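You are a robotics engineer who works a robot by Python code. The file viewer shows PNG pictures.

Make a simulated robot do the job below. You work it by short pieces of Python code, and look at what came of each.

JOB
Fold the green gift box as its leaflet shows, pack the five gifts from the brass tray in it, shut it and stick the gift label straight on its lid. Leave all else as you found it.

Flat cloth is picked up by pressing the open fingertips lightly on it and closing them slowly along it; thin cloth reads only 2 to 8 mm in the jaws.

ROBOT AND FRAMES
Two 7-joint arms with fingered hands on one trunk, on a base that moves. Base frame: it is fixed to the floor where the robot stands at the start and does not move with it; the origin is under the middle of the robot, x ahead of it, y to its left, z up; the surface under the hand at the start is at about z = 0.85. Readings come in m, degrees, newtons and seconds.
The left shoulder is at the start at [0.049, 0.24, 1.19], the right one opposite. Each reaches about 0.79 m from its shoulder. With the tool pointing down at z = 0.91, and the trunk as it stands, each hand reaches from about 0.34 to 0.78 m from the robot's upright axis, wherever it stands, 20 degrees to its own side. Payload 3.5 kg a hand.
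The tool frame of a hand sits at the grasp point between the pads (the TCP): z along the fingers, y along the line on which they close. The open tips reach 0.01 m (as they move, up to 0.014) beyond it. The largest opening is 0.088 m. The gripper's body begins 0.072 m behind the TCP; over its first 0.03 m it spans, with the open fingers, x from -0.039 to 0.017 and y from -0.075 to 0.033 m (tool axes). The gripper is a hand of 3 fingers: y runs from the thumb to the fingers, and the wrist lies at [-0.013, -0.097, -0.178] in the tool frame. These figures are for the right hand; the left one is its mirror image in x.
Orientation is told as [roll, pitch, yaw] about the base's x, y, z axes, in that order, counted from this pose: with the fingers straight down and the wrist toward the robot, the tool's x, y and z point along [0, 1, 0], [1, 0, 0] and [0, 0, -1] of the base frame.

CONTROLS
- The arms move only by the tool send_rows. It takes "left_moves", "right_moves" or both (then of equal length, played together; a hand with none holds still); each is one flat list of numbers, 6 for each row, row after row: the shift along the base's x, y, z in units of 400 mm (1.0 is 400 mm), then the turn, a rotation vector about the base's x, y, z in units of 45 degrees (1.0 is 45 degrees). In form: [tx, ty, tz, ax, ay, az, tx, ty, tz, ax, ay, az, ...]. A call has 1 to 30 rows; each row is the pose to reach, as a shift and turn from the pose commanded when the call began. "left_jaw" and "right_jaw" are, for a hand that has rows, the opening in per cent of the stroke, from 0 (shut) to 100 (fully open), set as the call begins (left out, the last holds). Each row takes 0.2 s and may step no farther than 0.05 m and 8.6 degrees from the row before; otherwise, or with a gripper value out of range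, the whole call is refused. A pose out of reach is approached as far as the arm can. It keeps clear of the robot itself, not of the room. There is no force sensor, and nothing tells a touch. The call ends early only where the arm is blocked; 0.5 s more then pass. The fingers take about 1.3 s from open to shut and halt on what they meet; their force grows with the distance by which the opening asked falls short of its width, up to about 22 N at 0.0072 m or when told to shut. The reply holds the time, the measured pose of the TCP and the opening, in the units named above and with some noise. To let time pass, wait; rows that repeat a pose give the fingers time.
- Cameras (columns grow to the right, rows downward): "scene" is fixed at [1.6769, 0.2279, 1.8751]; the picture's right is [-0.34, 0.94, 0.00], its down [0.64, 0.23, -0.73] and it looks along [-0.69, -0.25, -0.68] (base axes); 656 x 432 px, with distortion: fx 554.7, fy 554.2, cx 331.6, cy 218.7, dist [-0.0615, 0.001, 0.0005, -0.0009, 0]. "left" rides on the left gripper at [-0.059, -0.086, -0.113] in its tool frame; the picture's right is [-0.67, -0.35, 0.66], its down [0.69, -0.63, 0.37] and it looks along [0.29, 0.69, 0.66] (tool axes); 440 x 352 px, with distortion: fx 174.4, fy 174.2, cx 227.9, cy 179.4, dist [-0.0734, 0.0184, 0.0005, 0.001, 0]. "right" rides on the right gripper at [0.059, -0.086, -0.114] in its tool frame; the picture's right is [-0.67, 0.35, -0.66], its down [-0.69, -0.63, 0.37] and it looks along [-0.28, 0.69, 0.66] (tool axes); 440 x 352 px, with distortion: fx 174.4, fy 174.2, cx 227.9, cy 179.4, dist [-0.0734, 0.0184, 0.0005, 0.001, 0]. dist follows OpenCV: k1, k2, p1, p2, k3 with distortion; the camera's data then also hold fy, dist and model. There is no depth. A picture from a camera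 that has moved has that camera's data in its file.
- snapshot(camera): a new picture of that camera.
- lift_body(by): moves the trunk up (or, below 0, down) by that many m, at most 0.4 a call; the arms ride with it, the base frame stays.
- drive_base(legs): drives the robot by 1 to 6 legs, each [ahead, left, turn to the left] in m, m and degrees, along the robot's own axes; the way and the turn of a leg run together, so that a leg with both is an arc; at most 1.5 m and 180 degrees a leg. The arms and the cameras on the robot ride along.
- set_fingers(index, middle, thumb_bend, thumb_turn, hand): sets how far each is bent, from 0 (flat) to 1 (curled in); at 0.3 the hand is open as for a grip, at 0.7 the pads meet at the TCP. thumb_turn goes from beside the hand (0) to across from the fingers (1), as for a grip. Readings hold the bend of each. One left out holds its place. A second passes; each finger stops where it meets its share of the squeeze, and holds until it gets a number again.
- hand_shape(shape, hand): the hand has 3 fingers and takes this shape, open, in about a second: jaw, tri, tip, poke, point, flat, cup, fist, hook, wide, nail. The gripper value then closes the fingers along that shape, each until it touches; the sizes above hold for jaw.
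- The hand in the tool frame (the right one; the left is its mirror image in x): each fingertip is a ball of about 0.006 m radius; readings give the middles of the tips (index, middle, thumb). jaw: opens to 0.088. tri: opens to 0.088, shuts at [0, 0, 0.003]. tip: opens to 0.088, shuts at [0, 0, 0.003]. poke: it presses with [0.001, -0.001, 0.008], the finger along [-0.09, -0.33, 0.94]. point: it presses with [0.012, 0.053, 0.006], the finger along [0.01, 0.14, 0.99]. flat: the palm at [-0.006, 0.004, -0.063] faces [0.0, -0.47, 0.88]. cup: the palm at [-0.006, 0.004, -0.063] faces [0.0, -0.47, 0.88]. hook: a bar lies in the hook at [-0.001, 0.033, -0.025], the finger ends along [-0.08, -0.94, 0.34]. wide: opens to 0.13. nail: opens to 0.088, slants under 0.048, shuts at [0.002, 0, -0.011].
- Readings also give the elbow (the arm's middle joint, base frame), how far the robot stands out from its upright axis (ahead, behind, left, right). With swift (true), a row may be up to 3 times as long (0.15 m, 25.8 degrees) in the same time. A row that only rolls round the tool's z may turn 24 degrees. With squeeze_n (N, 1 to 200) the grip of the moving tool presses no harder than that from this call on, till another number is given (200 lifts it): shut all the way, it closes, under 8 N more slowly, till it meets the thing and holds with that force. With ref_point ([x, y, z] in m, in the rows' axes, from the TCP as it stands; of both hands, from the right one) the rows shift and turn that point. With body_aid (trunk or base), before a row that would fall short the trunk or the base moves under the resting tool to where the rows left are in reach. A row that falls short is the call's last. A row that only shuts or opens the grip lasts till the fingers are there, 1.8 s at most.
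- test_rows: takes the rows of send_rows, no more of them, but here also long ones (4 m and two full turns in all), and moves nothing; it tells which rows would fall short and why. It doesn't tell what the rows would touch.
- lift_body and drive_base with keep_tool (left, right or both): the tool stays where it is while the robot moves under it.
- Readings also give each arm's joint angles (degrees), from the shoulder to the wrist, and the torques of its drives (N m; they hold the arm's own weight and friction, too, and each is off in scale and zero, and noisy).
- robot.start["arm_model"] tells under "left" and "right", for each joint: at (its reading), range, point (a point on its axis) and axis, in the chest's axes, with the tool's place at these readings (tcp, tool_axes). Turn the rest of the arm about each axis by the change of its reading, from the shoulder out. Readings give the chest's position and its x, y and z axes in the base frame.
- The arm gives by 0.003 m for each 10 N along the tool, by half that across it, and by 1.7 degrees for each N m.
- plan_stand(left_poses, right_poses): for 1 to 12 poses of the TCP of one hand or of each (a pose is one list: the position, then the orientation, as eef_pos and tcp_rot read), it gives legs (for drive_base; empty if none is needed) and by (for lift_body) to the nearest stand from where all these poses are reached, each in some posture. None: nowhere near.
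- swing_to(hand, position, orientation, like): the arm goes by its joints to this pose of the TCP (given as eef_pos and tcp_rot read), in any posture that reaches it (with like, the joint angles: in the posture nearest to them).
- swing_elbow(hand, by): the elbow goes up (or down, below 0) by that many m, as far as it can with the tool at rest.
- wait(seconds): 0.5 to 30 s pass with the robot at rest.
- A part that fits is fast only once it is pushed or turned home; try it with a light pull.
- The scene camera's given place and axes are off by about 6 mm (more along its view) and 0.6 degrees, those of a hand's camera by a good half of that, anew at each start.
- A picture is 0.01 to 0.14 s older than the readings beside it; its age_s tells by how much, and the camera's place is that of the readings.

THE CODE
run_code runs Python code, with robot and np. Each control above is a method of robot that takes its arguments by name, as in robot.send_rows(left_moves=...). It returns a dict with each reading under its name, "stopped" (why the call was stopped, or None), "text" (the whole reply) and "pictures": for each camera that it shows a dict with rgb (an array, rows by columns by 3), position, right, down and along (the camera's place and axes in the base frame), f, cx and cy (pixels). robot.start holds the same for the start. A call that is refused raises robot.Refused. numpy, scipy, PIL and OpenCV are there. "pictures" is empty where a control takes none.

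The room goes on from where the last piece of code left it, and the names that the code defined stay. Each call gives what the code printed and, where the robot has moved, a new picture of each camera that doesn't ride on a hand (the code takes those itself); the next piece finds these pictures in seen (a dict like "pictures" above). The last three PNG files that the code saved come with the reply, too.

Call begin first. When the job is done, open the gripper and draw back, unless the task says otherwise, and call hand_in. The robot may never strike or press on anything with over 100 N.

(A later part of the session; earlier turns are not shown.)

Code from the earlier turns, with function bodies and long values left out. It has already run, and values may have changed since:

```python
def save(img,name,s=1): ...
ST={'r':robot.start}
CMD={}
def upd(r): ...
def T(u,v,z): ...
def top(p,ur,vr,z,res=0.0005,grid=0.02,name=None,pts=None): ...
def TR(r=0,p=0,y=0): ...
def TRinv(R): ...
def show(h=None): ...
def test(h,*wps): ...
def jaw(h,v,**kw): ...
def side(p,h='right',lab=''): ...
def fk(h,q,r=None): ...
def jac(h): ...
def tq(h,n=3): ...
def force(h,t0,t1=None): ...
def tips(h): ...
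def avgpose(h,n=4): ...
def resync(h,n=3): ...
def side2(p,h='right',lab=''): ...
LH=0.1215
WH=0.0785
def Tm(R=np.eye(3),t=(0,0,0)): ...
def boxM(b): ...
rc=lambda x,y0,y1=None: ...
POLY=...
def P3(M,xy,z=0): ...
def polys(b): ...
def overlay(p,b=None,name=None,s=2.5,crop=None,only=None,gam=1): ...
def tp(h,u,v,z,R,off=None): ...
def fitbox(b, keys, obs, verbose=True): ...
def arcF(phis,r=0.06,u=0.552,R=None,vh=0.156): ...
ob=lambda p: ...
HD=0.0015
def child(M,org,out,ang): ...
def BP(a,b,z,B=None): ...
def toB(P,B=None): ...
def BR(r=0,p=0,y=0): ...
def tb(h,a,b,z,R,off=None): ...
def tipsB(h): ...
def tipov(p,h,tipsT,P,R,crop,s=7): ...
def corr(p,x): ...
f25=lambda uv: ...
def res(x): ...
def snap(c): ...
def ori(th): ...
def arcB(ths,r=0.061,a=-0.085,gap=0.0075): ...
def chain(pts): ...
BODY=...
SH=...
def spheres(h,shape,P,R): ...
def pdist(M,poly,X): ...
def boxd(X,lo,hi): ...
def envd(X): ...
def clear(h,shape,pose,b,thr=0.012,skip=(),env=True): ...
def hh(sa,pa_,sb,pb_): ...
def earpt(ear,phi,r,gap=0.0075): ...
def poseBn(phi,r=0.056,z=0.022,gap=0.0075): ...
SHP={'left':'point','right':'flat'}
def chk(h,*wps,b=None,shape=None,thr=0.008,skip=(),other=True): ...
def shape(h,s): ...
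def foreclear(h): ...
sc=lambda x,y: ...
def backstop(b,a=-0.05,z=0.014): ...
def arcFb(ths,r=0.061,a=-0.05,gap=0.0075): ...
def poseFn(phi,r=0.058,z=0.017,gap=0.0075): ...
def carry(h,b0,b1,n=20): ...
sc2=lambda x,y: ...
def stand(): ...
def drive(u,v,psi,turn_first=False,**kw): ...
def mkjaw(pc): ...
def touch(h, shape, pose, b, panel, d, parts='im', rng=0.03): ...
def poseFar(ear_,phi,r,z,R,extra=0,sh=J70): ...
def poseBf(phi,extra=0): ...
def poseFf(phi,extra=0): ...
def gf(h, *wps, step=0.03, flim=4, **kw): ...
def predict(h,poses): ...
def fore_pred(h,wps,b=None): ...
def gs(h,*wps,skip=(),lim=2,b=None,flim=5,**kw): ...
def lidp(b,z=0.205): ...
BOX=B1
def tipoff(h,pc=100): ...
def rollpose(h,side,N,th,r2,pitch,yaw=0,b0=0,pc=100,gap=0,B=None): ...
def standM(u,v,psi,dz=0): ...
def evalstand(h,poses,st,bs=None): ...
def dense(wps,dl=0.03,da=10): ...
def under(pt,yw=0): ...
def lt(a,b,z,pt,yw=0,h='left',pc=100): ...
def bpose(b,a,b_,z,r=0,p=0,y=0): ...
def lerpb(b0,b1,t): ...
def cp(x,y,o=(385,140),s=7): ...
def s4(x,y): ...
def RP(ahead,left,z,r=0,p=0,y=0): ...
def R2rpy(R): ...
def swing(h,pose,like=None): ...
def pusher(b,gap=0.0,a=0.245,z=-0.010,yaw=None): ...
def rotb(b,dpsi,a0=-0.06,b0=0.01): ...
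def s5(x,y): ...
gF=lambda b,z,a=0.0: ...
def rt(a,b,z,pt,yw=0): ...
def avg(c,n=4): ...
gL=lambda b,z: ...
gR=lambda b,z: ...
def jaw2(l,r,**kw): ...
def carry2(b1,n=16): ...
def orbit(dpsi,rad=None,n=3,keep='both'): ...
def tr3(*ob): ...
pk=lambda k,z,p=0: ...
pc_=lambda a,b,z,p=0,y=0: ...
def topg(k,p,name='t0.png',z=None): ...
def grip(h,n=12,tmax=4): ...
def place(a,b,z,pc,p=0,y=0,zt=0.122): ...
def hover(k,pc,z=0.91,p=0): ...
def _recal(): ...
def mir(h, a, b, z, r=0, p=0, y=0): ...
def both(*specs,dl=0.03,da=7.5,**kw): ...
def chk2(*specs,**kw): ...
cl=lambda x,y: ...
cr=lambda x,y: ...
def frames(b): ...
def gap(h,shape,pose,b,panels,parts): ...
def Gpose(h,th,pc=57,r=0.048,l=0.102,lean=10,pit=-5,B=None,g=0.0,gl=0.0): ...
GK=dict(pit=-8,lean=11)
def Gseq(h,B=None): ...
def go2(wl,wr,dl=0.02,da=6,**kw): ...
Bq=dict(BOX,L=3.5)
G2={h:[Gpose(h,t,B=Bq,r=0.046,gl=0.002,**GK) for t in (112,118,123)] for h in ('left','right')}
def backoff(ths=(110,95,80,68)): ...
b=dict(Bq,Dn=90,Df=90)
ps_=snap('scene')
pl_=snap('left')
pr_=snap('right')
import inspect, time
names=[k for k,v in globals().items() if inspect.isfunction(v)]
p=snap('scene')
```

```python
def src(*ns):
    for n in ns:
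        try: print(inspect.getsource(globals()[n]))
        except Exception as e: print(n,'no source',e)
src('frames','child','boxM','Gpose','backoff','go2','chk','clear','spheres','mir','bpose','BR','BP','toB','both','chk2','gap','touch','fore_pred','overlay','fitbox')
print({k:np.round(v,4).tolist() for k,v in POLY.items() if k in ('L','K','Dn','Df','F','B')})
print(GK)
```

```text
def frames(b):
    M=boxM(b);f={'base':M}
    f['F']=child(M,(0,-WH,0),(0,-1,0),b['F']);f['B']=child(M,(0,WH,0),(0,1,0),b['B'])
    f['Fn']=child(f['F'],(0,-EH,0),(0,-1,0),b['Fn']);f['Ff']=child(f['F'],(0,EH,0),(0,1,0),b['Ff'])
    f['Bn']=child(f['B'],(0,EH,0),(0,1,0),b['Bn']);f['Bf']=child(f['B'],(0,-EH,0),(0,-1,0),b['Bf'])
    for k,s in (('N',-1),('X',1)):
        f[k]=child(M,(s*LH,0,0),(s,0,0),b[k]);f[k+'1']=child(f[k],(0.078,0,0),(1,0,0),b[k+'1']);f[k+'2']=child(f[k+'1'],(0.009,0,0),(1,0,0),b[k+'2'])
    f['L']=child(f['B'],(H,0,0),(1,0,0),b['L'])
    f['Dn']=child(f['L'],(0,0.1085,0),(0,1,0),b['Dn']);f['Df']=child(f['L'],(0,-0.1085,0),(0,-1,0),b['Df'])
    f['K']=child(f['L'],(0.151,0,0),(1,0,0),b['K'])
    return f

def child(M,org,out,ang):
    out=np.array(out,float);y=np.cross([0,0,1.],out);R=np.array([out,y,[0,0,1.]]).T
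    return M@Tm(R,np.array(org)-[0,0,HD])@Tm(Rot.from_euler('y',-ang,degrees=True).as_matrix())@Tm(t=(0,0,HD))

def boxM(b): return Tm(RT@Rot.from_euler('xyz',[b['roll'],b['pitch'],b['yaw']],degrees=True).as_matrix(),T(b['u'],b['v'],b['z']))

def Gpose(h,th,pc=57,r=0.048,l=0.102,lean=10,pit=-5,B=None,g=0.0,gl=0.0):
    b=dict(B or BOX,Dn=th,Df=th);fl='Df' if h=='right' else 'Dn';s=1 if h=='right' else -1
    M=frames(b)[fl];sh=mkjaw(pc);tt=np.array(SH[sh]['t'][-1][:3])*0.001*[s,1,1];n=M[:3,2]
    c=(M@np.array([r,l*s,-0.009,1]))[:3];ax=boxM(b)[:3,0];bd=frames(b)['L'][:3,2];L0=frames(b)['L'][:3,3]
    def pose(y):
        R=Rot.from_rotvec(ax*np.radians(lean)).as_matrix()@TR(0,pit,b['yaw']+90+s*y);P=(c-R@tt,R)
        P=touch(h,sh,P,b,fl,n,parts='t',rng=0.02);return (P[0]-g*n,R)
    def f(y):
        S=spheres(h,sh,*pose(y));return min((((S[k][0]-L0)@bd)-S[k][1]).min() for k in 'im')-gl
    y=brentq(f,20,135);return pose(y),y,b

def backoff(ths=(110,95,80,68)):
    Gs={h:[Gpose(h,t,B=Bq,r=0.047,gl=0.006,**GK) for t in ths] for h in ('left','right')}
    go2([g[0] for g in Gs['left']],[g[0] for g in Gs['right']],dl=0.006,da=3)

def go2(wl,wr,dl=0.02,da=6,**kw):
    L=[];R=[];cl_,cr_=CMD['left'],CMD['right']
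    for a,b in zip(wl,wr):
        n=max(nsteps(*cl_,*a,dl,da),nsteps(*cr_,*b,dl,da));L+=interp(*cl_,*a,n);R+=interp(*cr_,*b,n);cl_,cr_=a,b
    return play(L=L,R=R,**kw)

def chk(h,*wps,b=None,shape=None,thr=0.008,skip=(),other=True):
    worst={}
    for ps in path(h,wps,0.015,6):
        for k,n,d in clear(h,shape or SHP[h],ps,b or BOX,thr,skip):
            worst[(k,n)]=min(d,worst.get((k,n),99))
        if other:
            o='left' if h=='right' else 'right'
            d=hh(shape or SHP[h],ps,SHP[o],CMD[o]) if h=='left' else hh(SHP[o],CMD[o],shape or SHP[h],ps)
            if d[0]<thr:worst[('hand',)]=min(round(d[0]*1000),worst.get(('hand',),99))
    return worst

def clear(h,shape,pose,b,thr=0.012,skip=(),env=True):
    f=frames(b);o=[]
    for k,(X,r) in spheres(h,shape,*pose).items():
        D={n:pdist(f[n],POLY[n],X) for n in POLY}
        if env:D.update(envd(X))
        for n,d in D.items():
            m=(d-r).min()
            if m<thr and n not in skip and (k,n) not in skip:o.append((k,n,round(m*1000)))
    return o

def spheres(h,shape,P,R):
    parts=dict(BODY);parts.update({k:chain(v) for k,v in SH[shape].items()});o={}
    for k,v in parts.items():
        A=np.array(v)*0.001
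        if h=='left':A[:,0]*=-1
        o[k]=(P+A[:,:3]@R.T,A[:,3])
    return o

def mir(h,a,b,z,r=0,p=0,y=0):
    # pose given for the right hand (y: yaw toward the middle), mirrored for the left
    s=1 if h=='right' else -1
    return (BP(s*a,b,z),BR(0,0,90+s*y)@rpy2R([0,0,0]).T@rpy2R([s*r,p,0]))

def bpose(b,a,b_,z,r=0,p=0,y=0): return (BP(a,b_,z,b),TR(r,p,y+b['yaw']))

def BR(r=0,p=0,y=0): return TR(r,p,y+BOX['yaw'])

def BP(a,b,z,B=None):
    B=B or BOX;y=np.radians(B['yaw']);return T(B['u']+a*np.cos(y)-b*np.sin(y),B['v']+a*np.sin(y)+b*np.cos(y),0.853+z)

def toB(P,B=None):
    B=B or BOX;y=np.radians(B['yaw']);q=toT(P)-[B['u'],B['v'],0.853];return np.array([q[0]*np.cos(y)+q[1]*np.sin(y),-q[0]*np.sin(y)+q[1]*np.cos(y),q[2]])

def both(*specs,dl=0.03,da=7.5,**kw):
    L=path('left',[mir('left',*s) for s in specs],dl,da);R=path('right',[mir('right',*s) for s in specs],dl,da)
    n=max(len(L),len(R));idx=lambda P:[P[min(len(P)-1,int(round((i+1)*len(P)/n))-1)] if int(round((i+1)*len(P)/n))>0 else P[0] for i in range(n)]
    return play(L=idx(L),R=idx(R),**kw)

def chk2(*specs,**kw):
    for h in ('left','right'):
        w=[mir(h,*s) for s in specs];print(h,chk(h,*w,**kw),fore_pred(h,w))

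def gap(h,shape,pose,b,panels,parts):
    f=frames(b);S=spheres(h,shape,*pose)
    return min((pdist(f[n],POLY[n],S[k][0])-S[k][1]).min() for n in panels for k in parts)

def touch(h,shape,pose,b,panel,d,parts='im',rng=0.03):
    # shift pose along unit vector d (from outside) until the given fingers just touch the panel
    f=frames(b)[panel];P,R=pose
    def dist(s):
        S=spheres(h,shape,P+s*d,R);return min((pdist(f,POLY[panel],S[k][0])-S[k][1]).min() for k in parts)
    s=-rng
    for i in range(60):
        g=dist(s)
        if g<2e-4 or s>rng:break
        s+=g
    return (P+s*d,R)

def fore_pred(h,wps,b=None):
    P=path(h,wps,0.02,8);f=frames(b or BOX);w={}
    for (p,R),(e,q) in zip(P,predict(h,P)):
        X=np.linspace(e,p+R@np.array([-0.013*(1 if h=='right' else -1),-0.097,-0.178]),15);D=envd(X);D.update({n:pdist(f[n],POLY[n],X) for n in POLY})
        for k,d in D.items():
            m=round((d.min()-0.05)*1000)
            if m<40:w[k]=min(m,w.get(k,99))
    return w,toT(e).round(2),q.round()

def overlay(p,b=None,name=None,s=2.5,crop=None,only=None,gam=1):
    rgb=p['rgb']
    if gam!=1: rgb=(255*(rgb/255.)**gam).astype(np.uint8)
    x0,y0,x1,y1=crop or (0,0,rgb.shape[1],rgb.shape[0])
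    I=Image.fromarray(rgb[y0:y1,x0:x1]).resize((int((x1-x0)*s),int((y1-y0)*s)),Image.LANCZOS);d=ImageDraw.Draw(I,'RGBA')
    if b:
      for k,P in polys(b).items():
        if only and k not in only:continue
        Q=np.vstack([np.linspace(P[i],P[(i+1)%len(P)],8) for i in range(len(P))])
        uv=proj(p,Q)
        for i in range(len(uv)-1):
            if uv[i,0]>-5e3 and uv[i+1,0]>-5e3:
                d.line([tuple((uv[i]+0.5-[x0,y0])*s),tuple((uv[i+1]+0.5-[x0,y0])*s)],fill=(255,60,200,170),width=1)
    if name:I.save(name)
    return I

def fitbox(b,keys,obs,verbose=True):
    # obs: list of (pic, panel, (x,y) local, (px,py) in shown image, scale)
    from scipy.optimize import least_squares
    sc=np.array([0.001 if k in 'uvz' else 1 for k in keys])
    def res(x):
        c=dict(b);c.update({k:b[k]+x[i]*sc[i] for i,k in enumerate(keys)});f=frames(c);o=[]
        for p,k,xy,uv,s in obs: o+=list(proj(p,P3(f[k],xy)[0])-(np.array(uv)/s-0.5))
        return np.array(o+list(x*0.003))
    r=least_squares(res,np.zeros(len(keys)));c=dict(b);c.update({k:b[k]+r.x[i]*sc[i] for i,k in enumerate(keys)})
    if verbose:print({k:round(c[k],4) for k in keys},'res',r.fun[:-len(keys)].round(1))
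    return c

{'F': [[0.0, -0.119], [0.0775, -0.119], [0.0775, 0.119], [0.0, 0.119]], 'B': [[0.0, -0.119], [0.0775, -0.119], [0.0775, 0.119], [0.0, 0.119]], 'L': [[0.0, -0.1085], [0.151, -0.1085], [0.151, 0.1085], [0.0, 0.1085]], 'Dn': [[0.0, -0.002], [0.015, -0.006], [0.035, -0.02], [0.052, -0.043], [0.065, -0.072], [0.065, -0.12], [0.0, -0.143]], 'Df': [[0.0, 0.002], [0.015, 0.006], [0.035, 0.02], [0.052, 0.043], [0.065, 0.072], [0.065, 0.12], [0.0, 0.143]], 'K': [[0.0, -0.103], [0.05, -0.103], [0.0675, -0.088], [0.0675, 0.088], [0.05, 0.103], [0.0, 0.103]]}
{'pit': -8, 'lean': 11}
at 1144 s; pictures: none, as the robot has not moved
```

```python
print(Bq)
BOX.update(Dn=93,Df=94,L=4.5,F=87.5)
BOX.update(u=Bq['u'],v=Bq['v'],yaw=Bq['yaw'])
print(BOX)
for h in ('left','right'):
    print(h,toB(CMD[h][0]).round(3),TRinv(CMD[h][1]).round(1),tipsB(h))
    print(clear(h,SHP[h],CMD[h],BOX,0.02))
f=frames(BOX)
for k in ('Dn','Df','L','K'):
    print(k,np.array([toB(x) for x in P3(f[k],POLY[k])]).round(3).tolist())
ps=avg('scene',3)
overlay(ps,BOX,'a.png',s=4,crop=(330,70,560,280),gam=0.7)
overlay(snap('left'),BOX,'b.png',gam=0.7);overlay(snap('right'),BOX,'c.png',gam=0.7)
```

```text
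{'u': 0.385, 'v': 0.238, 'z': 0.853, 'yaw': 265.3, 'roll': 0, 'pitch': 0, 'F': 89.5, 'B': 89, 'Fn': 90, 'Ff': 90, 'Bn': 90, 'Bf': 90, 'N': 90, 'N1': 90, 'N2': 90, 'X': 90, 'X1': 90, 'X2': 90, 'L': 3.5, 'Dn': 0, 'Df': 0, 'K': 0}
{'u': 0.385, 'v': 0.238, 'z': 0.853, 'yaw': 265.3, 'roll': 0, 'pitch': 0, 'F': 87.5, 'B': 89, 'Fn': 90, 'Ff': 90, 'Bn': 90, 'Bf': 90, 'N': 90, 'N1': 90, 'N2': 90, 'X': 90, 'X1': 90, 'X2': 90, 'L': 4.5, 'Dn': 93, 'Df': 94, 'K': 0}
left [-0.104  0.043  0.183] [ 10.6 -11.3 -78.2] [[-0.0719  0.0469  0.1865]
 [-0.0762  0.0606  0.1885]
 [-0.1317  0.034   0.1752]]
[('palm', 'K', 13), ('i', 'L', 18), ('m', 'L', 4), ('m', 'K', 6), ('t', 'Dn', 20)]
right [0.104 0.043 0.183] [-10.6 -11.3  68.8] [[0.0698 0.0478 0.1854]
 [0.0739 0.0604 0.1894]
 [0.1297 0.035  0.1756]]
[('palm', 'K', 13), ('i', 'L', 18), ('m', 'L', 4), ('m', 'K', 6)]
Dn [[-0.107, 0.08, 0.078], [-0.106, 0.065, 0.081], [-0.105, 0.044, 0.094], [-0.104, 0.025, 0.116], [-0.104, 0.011, 0.144], [-0.104, 0.008, 0.192], [-0.107, 0.071, 0.219]]
Df [[0.107, 0.08, 0.078], [0.106, 0.065, 0.081], [0.105, 0.044, 0.094], [0.103, 0.026, 0.116], [0.102, 0.011, 0.144], [0.102, 0.008, 0.192], [0.107, 0.071, 0.219]]
L [[0.108, 0.078, 0.076], [0.108, 0.069, 0.227], [-0.109, 0.069, 0.227], [-0.109, 0.078, 0.076]]
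K [[0.103, 0.069, 0.227], [0.103, 0.066, 0.277], [0.088, 0.065, 0.294], [-0.088, 0.065, 0.294], [-0.103, 0.066, 0.277], [-0.103, 0.069, 0.227]]
at 1144 s; pictures: a.png, b.png, c.png
```

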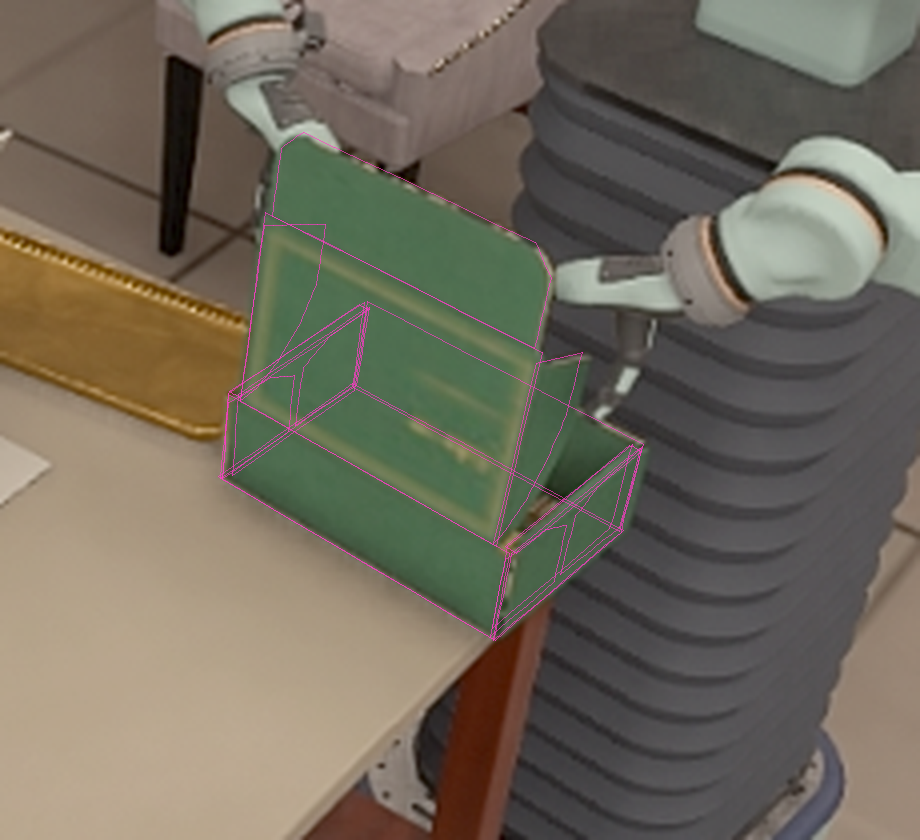

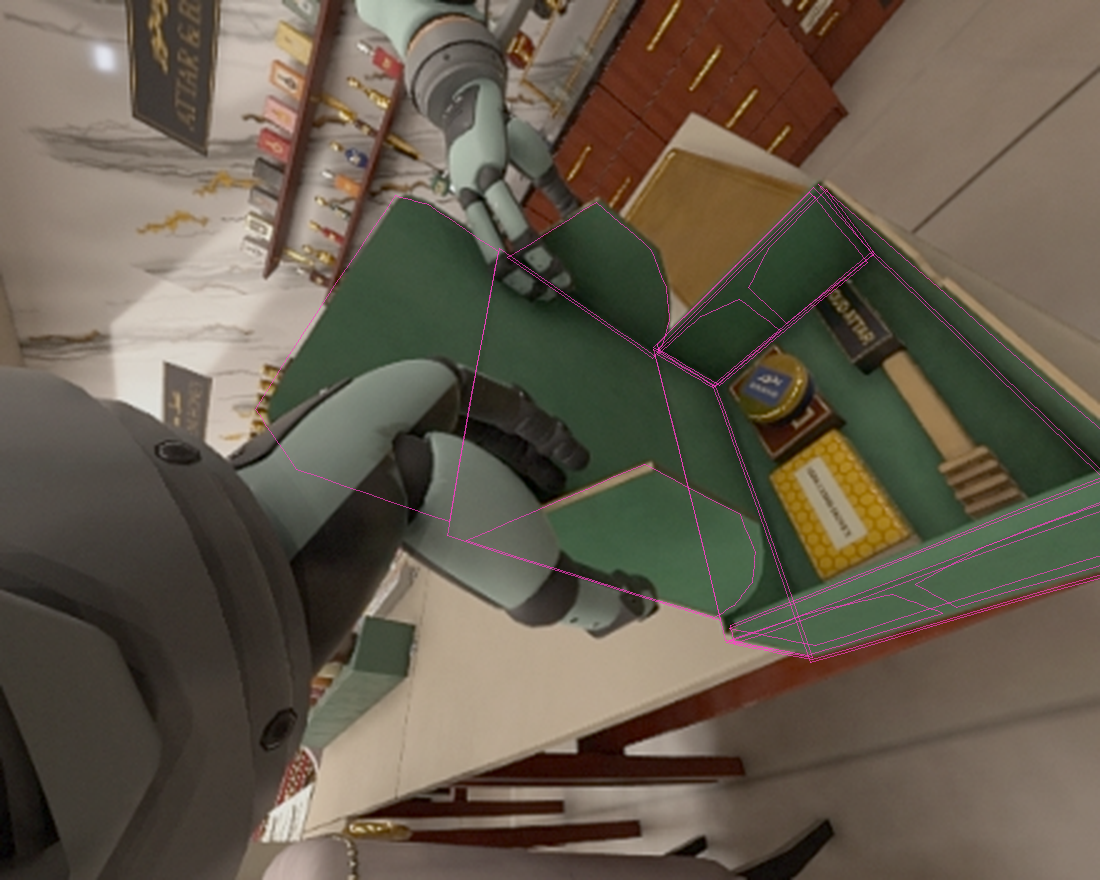

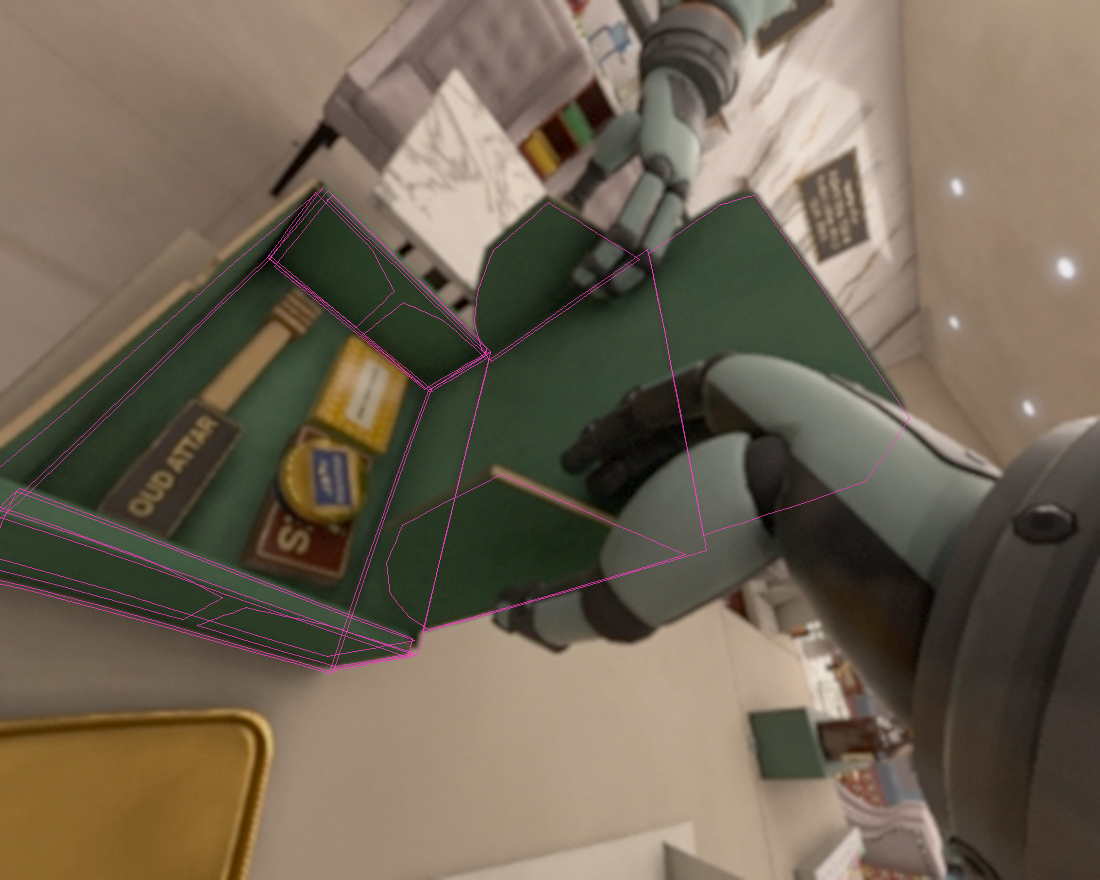

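```python
eb=boxM(BOX)[:3,1];ea=boxM(BOX)[:3,0];ez=np.array([0,0,1.])
W={}
for h,s in (('left',-1),('right',1)):
    P,R=CMD[h]
    W[h]=[(P-0.012*eb+0.012*ez,R),(P-0.04*eb+0.045*ez,R),(P-0.06*eb+0.07*ez+s*0.03*ea,R)]
    print(h,chk(h,*W[h]),fore_pred(h,W[h]))
print(robot.start.keys())
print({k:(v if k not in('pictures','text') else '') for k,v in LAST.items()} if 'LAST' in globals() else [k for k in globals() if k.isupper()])
```

```text
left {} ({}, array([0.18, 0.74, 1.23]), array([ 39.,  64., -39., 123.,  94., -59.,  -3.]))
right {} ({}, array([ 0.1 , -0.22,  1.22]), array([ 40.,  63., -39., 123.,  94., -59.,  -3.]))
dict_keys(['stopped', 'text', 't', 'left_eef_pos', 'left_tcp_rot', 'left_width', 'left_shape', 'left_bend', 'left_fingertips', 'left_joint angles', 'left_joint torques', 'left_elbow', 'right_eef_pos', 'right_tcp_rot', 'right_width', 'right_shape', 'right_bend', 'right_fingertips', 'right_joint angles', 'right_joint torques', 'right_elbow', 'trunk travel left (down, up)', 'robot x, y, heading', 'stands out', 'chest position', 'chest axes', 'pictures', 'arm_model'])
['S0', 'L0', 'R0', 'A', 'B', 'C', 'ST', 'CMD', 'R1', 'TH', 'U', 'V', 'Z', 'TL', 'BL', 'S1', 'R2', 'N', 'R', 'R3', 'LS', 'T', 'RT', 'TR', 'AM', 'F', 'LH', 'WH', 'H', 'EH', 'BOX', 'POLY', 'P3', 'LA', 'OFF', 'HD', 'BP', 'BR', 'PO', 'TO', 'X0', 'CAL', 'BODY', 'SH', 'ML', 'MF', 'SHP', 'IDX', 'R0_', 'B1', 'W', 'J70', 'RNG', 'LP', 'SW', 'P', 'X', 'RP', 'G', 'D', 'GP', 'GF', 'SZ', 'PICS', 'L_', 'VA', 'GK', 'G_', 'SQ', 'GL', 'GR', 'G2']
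at 1144 s; pictures: none, as the robot has not moved
```

```python
go2(W['left'],W['right'],dl=0.015)
ps=avg('scene',3)
overlay(ps,BOX,'a.png',s=4,crop=(330,50,560,280),gam=0.7)
pl=snap('left');pr=snap('right')
overlay(pl,BOX,'b.png',gam=0.7);overlay(pr,BOX,'c.png',gam=0.7)
print(SH.keys()); print(BODY); print(SH['jaw'] if 'jaw' in SH else '')
```

```text
left uvz [0.3773 0.374  1.1073] rpy [ 10.8 -11.5 -78.1] w 0.0492 err [-1.9  1.3  1. ] q [ 39  64 -39 123  94 -58  -3] elb [0.18 0.74 1.23]
right uvz [0.3572 0.109  1.1079] rpy [-10.5 -11.3  68.7] w 0.05 err [-0.1  3.   1.6] q [ 41  63 -40 122  93 -59  -2] elb [ 0.1  -0.22  1.22]
dict_keys(['point', 'flat', 'jaw', 'shut', 'poke', 'jaw70', 'jaw42', 'jaw50', 'jaw65', 'jaw55', 'jaw75', 'jaw76', 'jaw56', 'jaw72', 'jaw78', 'jaw35', 'jaw25', 'jaw28', 'jaw26', 'jaw52', 'jaw32', 'jaw66', 'jaw57'])
{'wrist': [array([ -13.,  -97., -178.,   48.]), array([ -12.66666667,  -94.        , -174.        ,   46.88888889]), array([ -12.33333333,  -91.        , -170.        ,   45.77777778]), array([ -12.        ,  -88.        , -166.        ,   44.66666667]), array([ -11.66666667,  -85.        , -162.        ,   43.55555556]), array([ -11.33333333,  -82.        , -158.        ,   42.44444444]), array([ -11.        ,  -79.        , -154.        ,   41.33333333]), array([ -10.66666667,  -76.        , -150.        ,   40.22222222]), array([ -10.33333333,  -73.        , -146.        ,   39.11111111]), array([ -10.,  -70., -142.,   38.]), array([ -10.,  -70., -142.,   38.]), array([  -9.75,  -66.5 , -137.  ,   37.  ]), array([  -9.5,  -63. , -132. ,   36. ]), array([  -9.25,  -59.5 , -127.  ,   35.  ]), array([  -9.,  -56., -122.,   34.])], 'palm': [array([ -12.,  -40., -102.,   18.]), array([-12.        , -35.        , -99.33333333,  17.33333333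]), array([-12.        , -30.        , -96.66666667,  16.66666667]), array([-12., -25., -94.,  16.]), array([-12.        , -20.        , -91.33333333,  15.33333333]), array([-12.        , -15.        , -88.66666667,  14.66666667]), array([-12., -10., -86.,  14.]), array([-12., -10., -86.,  14.]), array([-11.875,  -5.625, -83.5  ,  13.375]), array([-11.75,  -1.25, -81.  ,  12.75]), array([-11.625,   3.125, -78.5  ,  12.125]), array([-11.5,   7.5, -76. ,  11.5]), array([-11.375,  11.875, -73.5  ,  10.875]), array([-11.25,  16.25, -71.  ,  10.25]), array([-11.125,  20.625, -68.5  ,   9.625]), array([-11.,  25., -66.,   9.]), array([   0.,  -40., -102.,   18.]), array([  0.66666667, -35.        , -99.33333333,  17.33333333]), array([  1.33333333, -30.        , -96.66666667,  16.66666667]), array([  2., -25., -94.,  16.]), array([  2.66666667, -20.        , -91.33333333,  15.33333333]), array([  3.33333333, -15.        , -88.66666667,  14.66666667]), array([  4., -10., -86.,  14.]), array([  4., -10., -86.,  14.]), array([  4.25 ,  -5.625, -83.5  ,  13.375]), array([  4.5 ,  -1.25, -81.  ,  12.75]), array([  4.75 ,   3.125, -78.5  ,  12.125]), array([  5. ,   7.5, -76. ,  11.5]), array([  5.25 ,  11.875, -73.5  ,  10.875]), array([  5.5 ,  16.25, -71.  ,  10.25]), array([  5.75 ,  20.625, -68.5  ,   9.625]), array([  6.,  25., -66.,   9.])], 'cam': [array([  59.,  -86., -114.,   20.]), array([  61.33333333,  -89.33333333, -117.33333333,   19.33333333]), array([  63.66666667,  -92.66666667, -120.66666667,   18.66666667]), array([  66.,  -96., -124.,   18.]), array([  55.,  -86., -125.,   10.]), array([  50.  ,  -83.75, -126.25,   10.  ]), array([  45. ,  -81.5, -127.5,   10. ]), array([  40.  ,  -79.25, -128.75,   10.  ]), array([  35.,  -77., -130.,   10.]), array([  30.  ,  -74.75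, -131.25,   10.  ]), array([  25. ,  -72.5, -132.5,   10. ]), array([  20.  ,  -70.25, -133.75,   10.  ]), array([  15.,  -68., -135.,   10.])]}
{'i': [(6, 25, -66, 7), (6, 39, -33, 7), (5, 46, -12, 6), (5, 49, 2, 6)], 'm': [(-11, 25, -66, 7), (-10, 49, -36, 7), (-9, 51, -12, 6), (-9, 50, 3, 6)], 't': [(2, -28, -75, 14), (1, -37, -43, 11), (0, -46, -18, 7), (0, -50, 1, 6)]}
at 1146 s; pictures: scene, a.png, b.png, c.png
```

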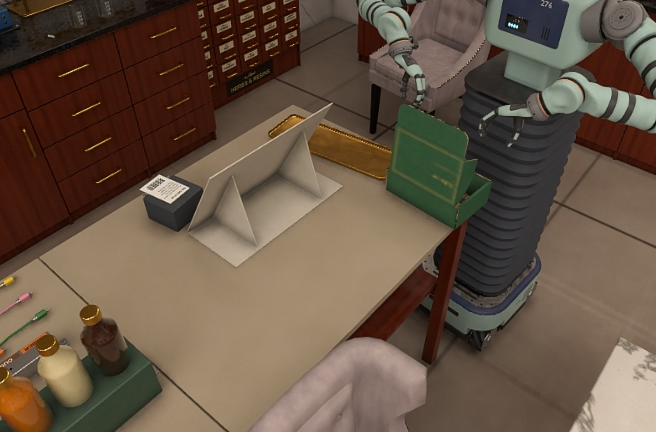

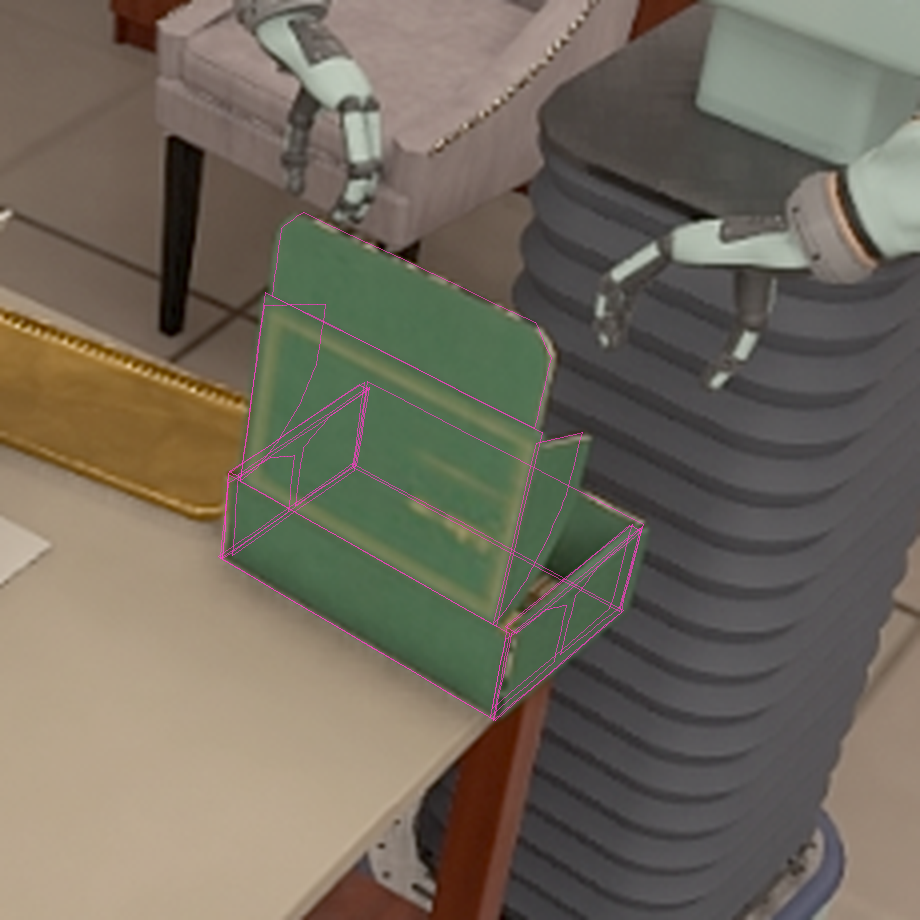

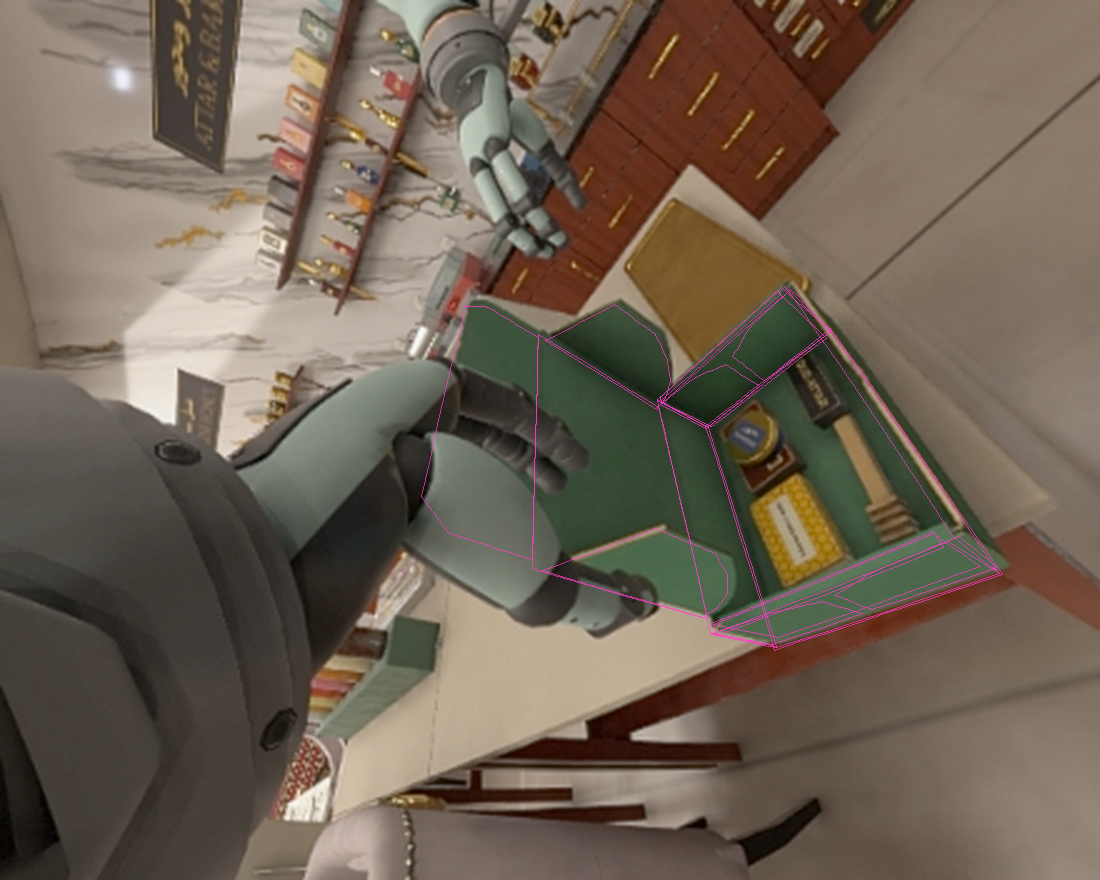

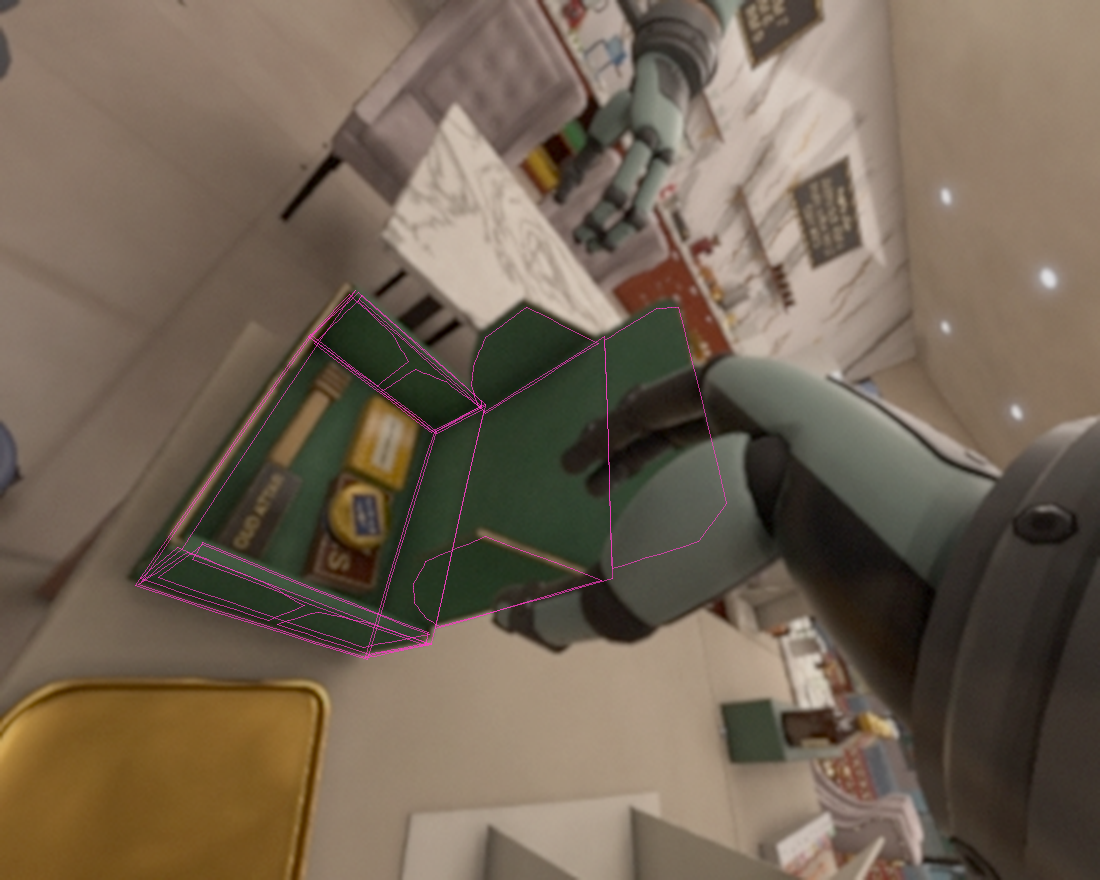

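```python
pl=avg('left',3);pr=avg('right',3)
overlay(pl,None,'b.png',s=5,crop=(170,100,420,280),gam=0.65);overlay(pr,None,'c.png',s=5,crop=(40,100,290,280),gam=0.65)
overlay(ps,None,'a.png',s=7,crop=(375,90,505,240),gam=0.7)
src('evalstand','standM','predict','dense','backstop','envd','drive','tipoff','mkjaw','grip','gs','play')
print(HD,WH,LH,SH['flat'],SH['shut'])
```

```text
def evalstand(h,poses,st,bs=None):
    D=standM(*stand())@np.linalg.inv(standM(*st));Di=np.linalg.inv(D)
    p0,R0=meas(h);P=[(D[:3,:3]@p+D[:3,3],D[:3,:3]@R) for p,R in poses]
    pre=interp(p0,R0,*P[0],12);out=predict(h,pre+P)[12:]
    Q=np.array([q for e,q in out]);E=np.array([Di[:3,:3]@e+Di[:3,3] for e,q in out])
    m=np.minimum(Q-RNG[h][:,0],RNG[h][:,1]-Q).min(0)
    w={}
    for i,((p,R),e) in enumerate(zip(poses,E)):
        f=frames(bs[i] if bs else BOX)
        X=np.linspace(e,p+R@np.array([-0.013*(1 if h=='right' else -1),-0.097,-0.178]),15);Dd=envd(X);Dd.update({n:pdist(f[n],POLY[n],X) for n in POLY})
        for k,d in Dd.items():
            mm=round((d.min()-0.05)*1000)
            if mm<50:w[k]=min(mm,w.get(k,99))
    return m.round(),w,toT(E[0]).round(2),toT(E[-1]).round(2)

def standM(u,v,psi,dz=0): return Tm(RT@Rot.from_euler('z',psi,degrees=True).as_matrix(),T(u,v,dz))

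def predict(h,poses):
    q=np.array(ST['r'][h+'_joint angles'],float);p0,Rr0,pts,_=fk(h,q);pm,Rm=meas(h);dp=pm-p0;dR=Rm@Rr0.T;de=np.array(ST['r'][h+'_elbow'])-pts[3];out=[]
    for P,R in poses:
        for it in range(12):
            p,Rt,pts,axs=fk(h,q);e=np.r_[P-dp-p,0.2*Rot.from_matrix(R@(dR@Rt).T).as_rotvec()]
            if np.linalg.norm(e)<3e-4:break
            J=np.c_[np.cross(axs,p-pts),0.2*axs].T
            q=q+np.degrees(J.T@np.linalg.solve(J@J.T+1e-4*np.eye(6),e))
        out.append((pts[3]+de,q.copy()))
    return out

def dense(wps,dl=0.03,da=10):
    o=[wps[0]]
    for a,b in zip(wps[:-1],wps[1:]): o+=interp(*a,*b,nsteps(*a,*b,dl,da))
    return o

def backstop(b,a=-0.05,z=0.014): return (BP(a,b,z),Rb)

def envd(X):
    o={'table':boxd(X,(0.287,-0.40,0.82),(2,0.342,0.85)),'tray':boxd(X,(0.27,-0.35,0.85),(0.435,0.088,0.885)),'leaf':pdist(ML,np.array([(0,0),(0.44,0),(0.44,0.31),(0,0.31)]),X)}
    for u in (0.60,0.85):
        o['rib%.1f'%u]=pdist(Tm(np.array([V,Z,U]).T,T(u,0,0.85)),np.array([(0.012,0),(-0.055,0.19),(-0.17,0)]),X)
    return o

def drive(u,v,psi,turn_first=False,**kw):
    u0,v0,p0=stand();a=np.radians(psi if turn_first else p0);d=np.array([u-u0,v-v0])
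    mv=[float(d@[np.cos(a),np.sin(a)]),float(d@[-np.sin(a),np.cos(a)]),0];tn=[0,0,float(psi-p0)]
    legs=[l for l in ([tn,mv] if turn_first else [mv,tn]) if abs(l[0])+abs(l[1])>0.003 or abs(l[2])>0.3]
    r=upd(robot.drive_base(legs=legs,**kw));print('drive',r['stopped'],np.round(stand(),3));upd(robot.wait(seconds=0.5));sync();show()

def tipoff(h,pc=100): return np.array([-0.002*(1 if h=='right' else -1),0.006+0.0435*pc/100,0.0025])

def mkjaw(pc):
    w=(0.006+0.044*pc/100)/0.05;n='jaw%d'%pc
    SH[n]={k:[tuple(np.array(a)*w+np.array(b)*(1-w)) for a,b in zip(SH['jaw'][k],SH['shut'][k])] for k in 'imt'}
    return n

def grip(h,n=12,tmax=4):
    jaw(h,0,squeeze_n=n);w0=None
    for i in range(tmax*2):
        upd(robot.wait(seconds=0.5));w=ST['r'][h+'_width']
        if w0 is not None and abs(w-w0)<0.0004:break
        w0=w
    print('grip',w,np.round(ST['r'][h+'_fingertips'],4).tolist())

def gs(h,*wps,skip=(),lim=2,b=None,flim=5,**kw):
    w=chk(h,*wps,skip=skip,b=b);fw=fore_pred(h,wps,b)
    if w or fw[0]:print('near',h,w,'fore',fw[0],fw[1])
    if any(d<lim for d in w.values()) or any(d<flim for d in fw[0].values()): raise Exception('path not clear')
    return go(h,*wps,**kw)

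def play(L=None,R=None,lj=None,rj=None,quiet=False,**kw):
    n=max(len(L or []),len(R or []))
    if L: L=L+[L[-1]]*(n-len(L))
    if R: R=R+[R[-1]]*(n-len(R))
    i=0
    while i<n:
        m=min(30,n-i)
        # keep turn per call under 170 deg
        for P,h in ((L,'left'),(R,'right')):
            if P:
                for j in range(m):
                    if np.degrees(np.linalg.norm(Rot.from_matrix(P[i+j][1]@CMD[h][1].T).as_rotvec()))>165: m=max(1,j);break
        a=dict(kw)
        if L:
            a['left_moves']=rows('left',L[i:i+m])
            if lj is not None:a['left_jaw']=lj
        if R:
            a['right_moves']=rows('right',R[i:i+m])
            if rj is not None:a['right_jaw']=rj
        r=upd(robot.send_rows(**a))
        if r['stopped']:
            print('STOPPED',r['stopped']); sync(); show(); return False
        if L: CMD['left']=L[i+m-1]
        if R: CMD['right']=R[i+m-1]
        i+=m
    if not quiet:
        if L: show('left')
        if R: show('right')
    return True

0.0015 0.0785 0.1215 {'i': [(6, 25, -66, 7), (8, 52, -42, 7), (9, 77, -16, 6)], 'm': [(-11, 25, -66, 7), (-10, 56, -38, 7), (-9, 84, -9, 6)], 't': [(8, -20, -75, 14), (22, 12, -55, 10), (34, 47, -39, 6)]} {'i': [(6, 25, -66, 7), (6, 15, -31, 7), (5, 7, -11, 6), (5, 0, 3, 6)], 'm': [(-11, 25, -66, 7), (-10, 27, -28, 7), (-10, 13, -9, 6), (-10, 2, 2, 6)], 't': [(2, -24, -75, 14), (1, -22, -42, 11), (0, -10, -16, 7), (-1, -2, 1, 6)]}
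at 1146 s; pictures: b.png, c.png, a.png
```

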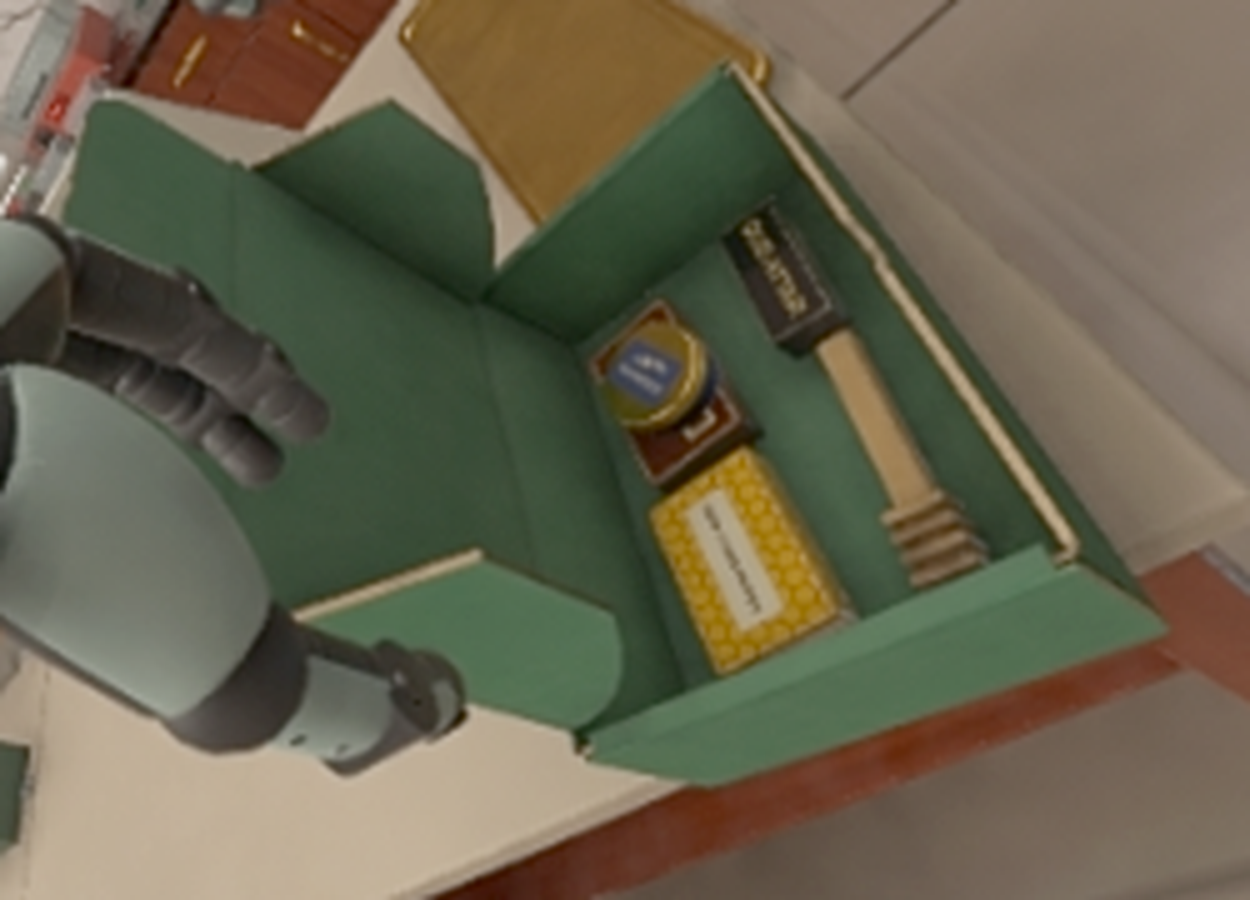

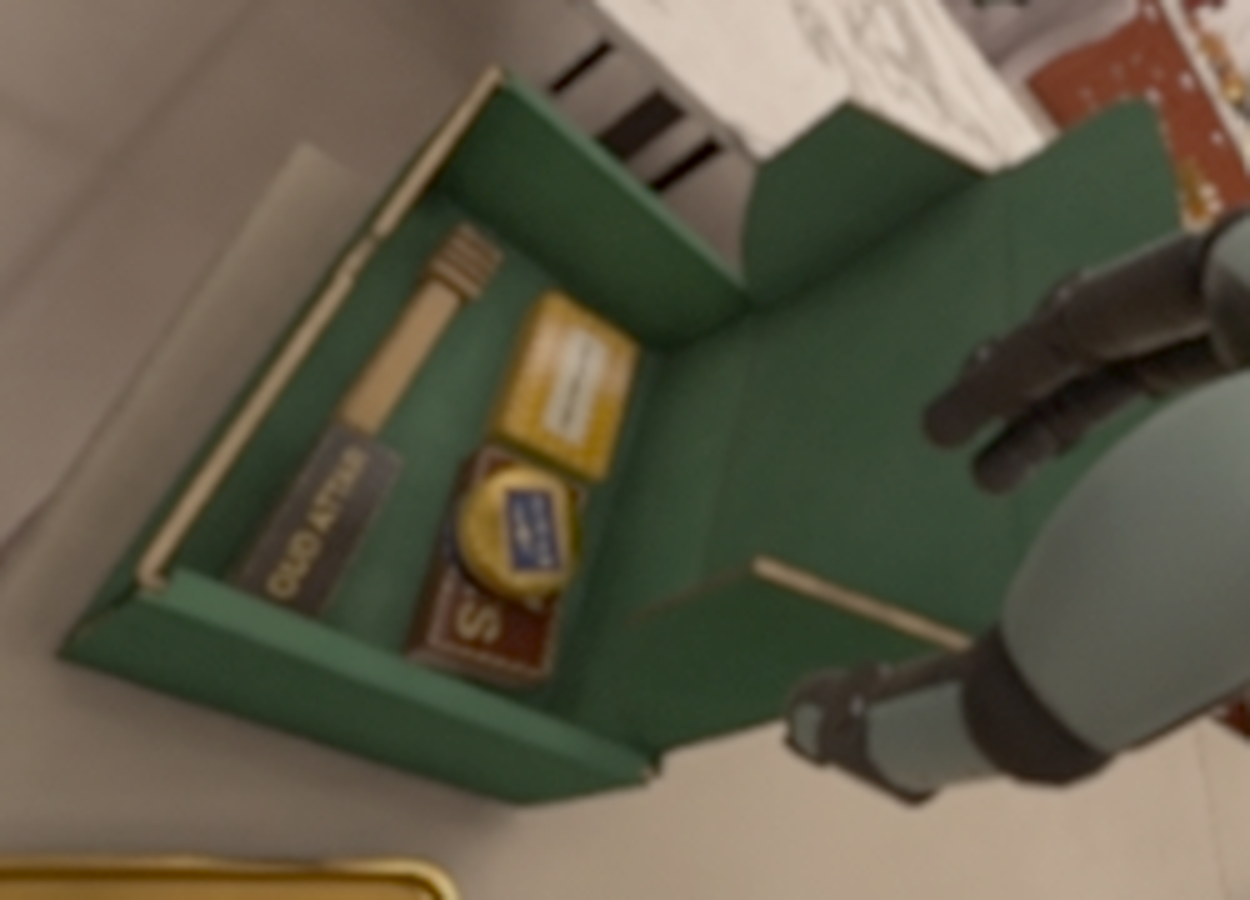

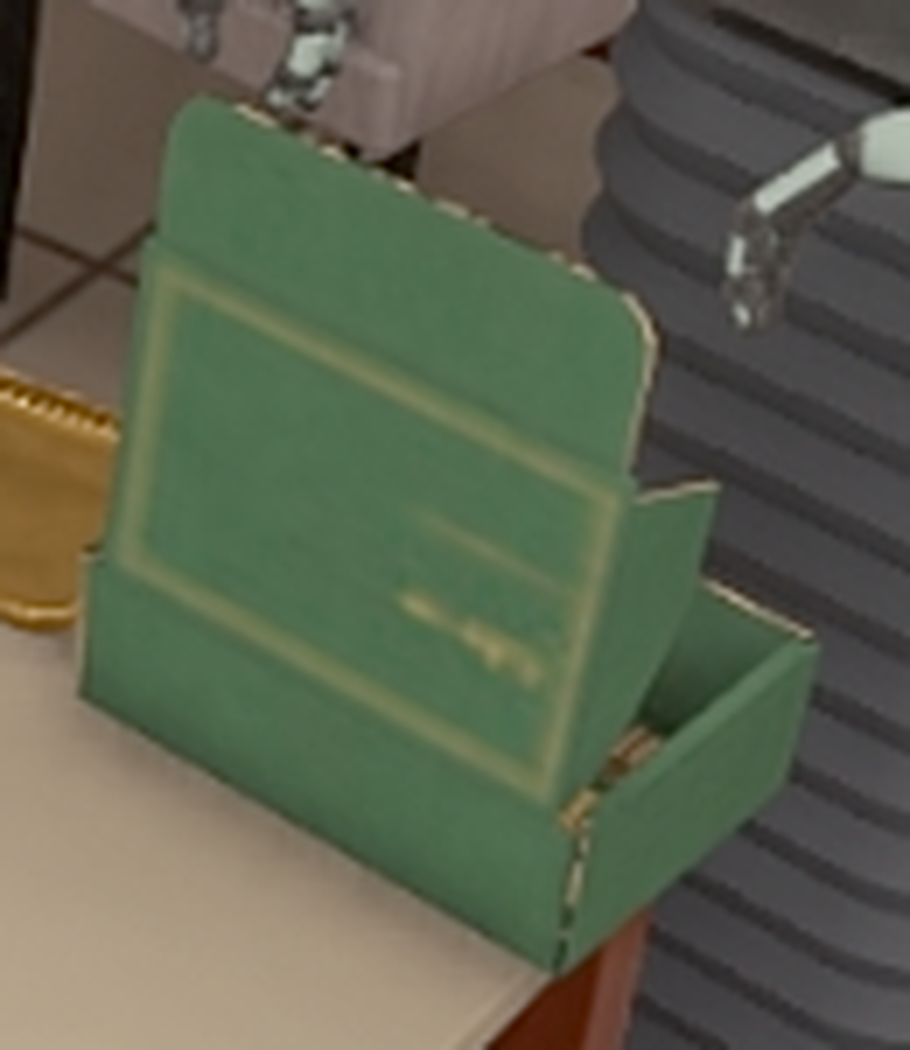

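```python
def cc(o,s): return lambda x,y:((x/s+o[0]),(y/s+o[1]))
a_=cc((170,100),5);b_=cc((40,100),5);c_=cc((375,90),7)
obs=[(pl,'Df',(0.065,0.12),a_(391,98),1),(pl,'Dn',(0.065,-0.12),a_(478,553),1),(pl,'F',(0.0775,0.119),a_(730,65),1),(pl,'F',(0.0775,-0.119),a_(1070,552),1),(pl,'L',(0.151,-0.1085),a_(240,165),1),(pl,'B',(0.0775,0.119),a_(585,748),1),
(pr,'Dn',(0.065,-0.12),b_(848,100),1),(pr,'Df',(0.065,0.12),b_(758,565),1),(pr,'F',(0.0775,-0.119),b_(497,73),1),(pr,'F',(0.0775,0.119),b_(150,578),1),(pr,'L',(0.151,0.1085),b_(1000,172),1),(pr,'B',(0.0775,-0.119),b_(655,773),1),
(ps,'L',(0.151,-0.1085),c_(148,242),1),(ps,'L',(0.151,0.1085),c_(633,483),1),(ps,'Dn',(0.065,-0.12),c_(716,485),1),(ps,'F',(0.0775,-0.119),c_(810,637),1)]
b=fitbox(BOX,['u','v','yaw','L','Dn','Df','F','B'],obs)
for nm,o in (('FX',[(pl,a_(730,65)),(pr,b_(150,578))]),('FN',[(pl,a_(1070,552)),(pr,b_(497,73)),(ps,c_(810,637))]),('Dn',[(pl,a_(478,553)),(pr,b_(848,100)),(ps,c_(716,485))]),('Df',[(pl,a_(391,98)),(pr,b_(758,565))]),('LX',[(pl,a_(240,165)),(ps,c_(148,242))]),('LN',[(pr,b_(1000,172)),(ps,c_(633,483))])):
    q,e=tr3(*[(p,np.array(x)*2.5) for p,x in o]);print(nm,toB(T(*q),b).round(4),e)
```

```text
{'u': np.float64(0.3671), 'v': np.float64(0.239), 'yaw': np.float64(265.3455), 'L': np.float64(12.7409), 'Dn': np.float64(90.8938), 'Df': np.float64(94.1481), 'F': np.float64(97.5724), 'B': np.float64(80.0299)} res [-0.9  0.8 -0.3  0.7 -0.2 -0.   1.3  2.7 -1.2 -0.6  0.   2.7 -0.3  0.7 -0.   0.3  0.5  0.5 -1.4  2.9  0.4 -0.8 -1.2  2.3  1.  -1.7  0.9 -1.3 -0.1
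 -1.5  0.8 -0.5]
FX [ 0.116  -0.0674  0.0771] 0.10766688843633368
FN [-0.117  -0.0671  0.0747] 1.4623778262536595
Dn [-0.1069  0.0215  0.1907] 1.6789712144329831
Df [0.1025 0.02   0.1918] 0.815184574252037
LX [0.1106 0.0846 0.2211] 0.37885812396922575
LN [-0.1086  0.0853  0.2232] 0.42036871586303415
at 1146 s; pictures: none, as the robot has not moved
```

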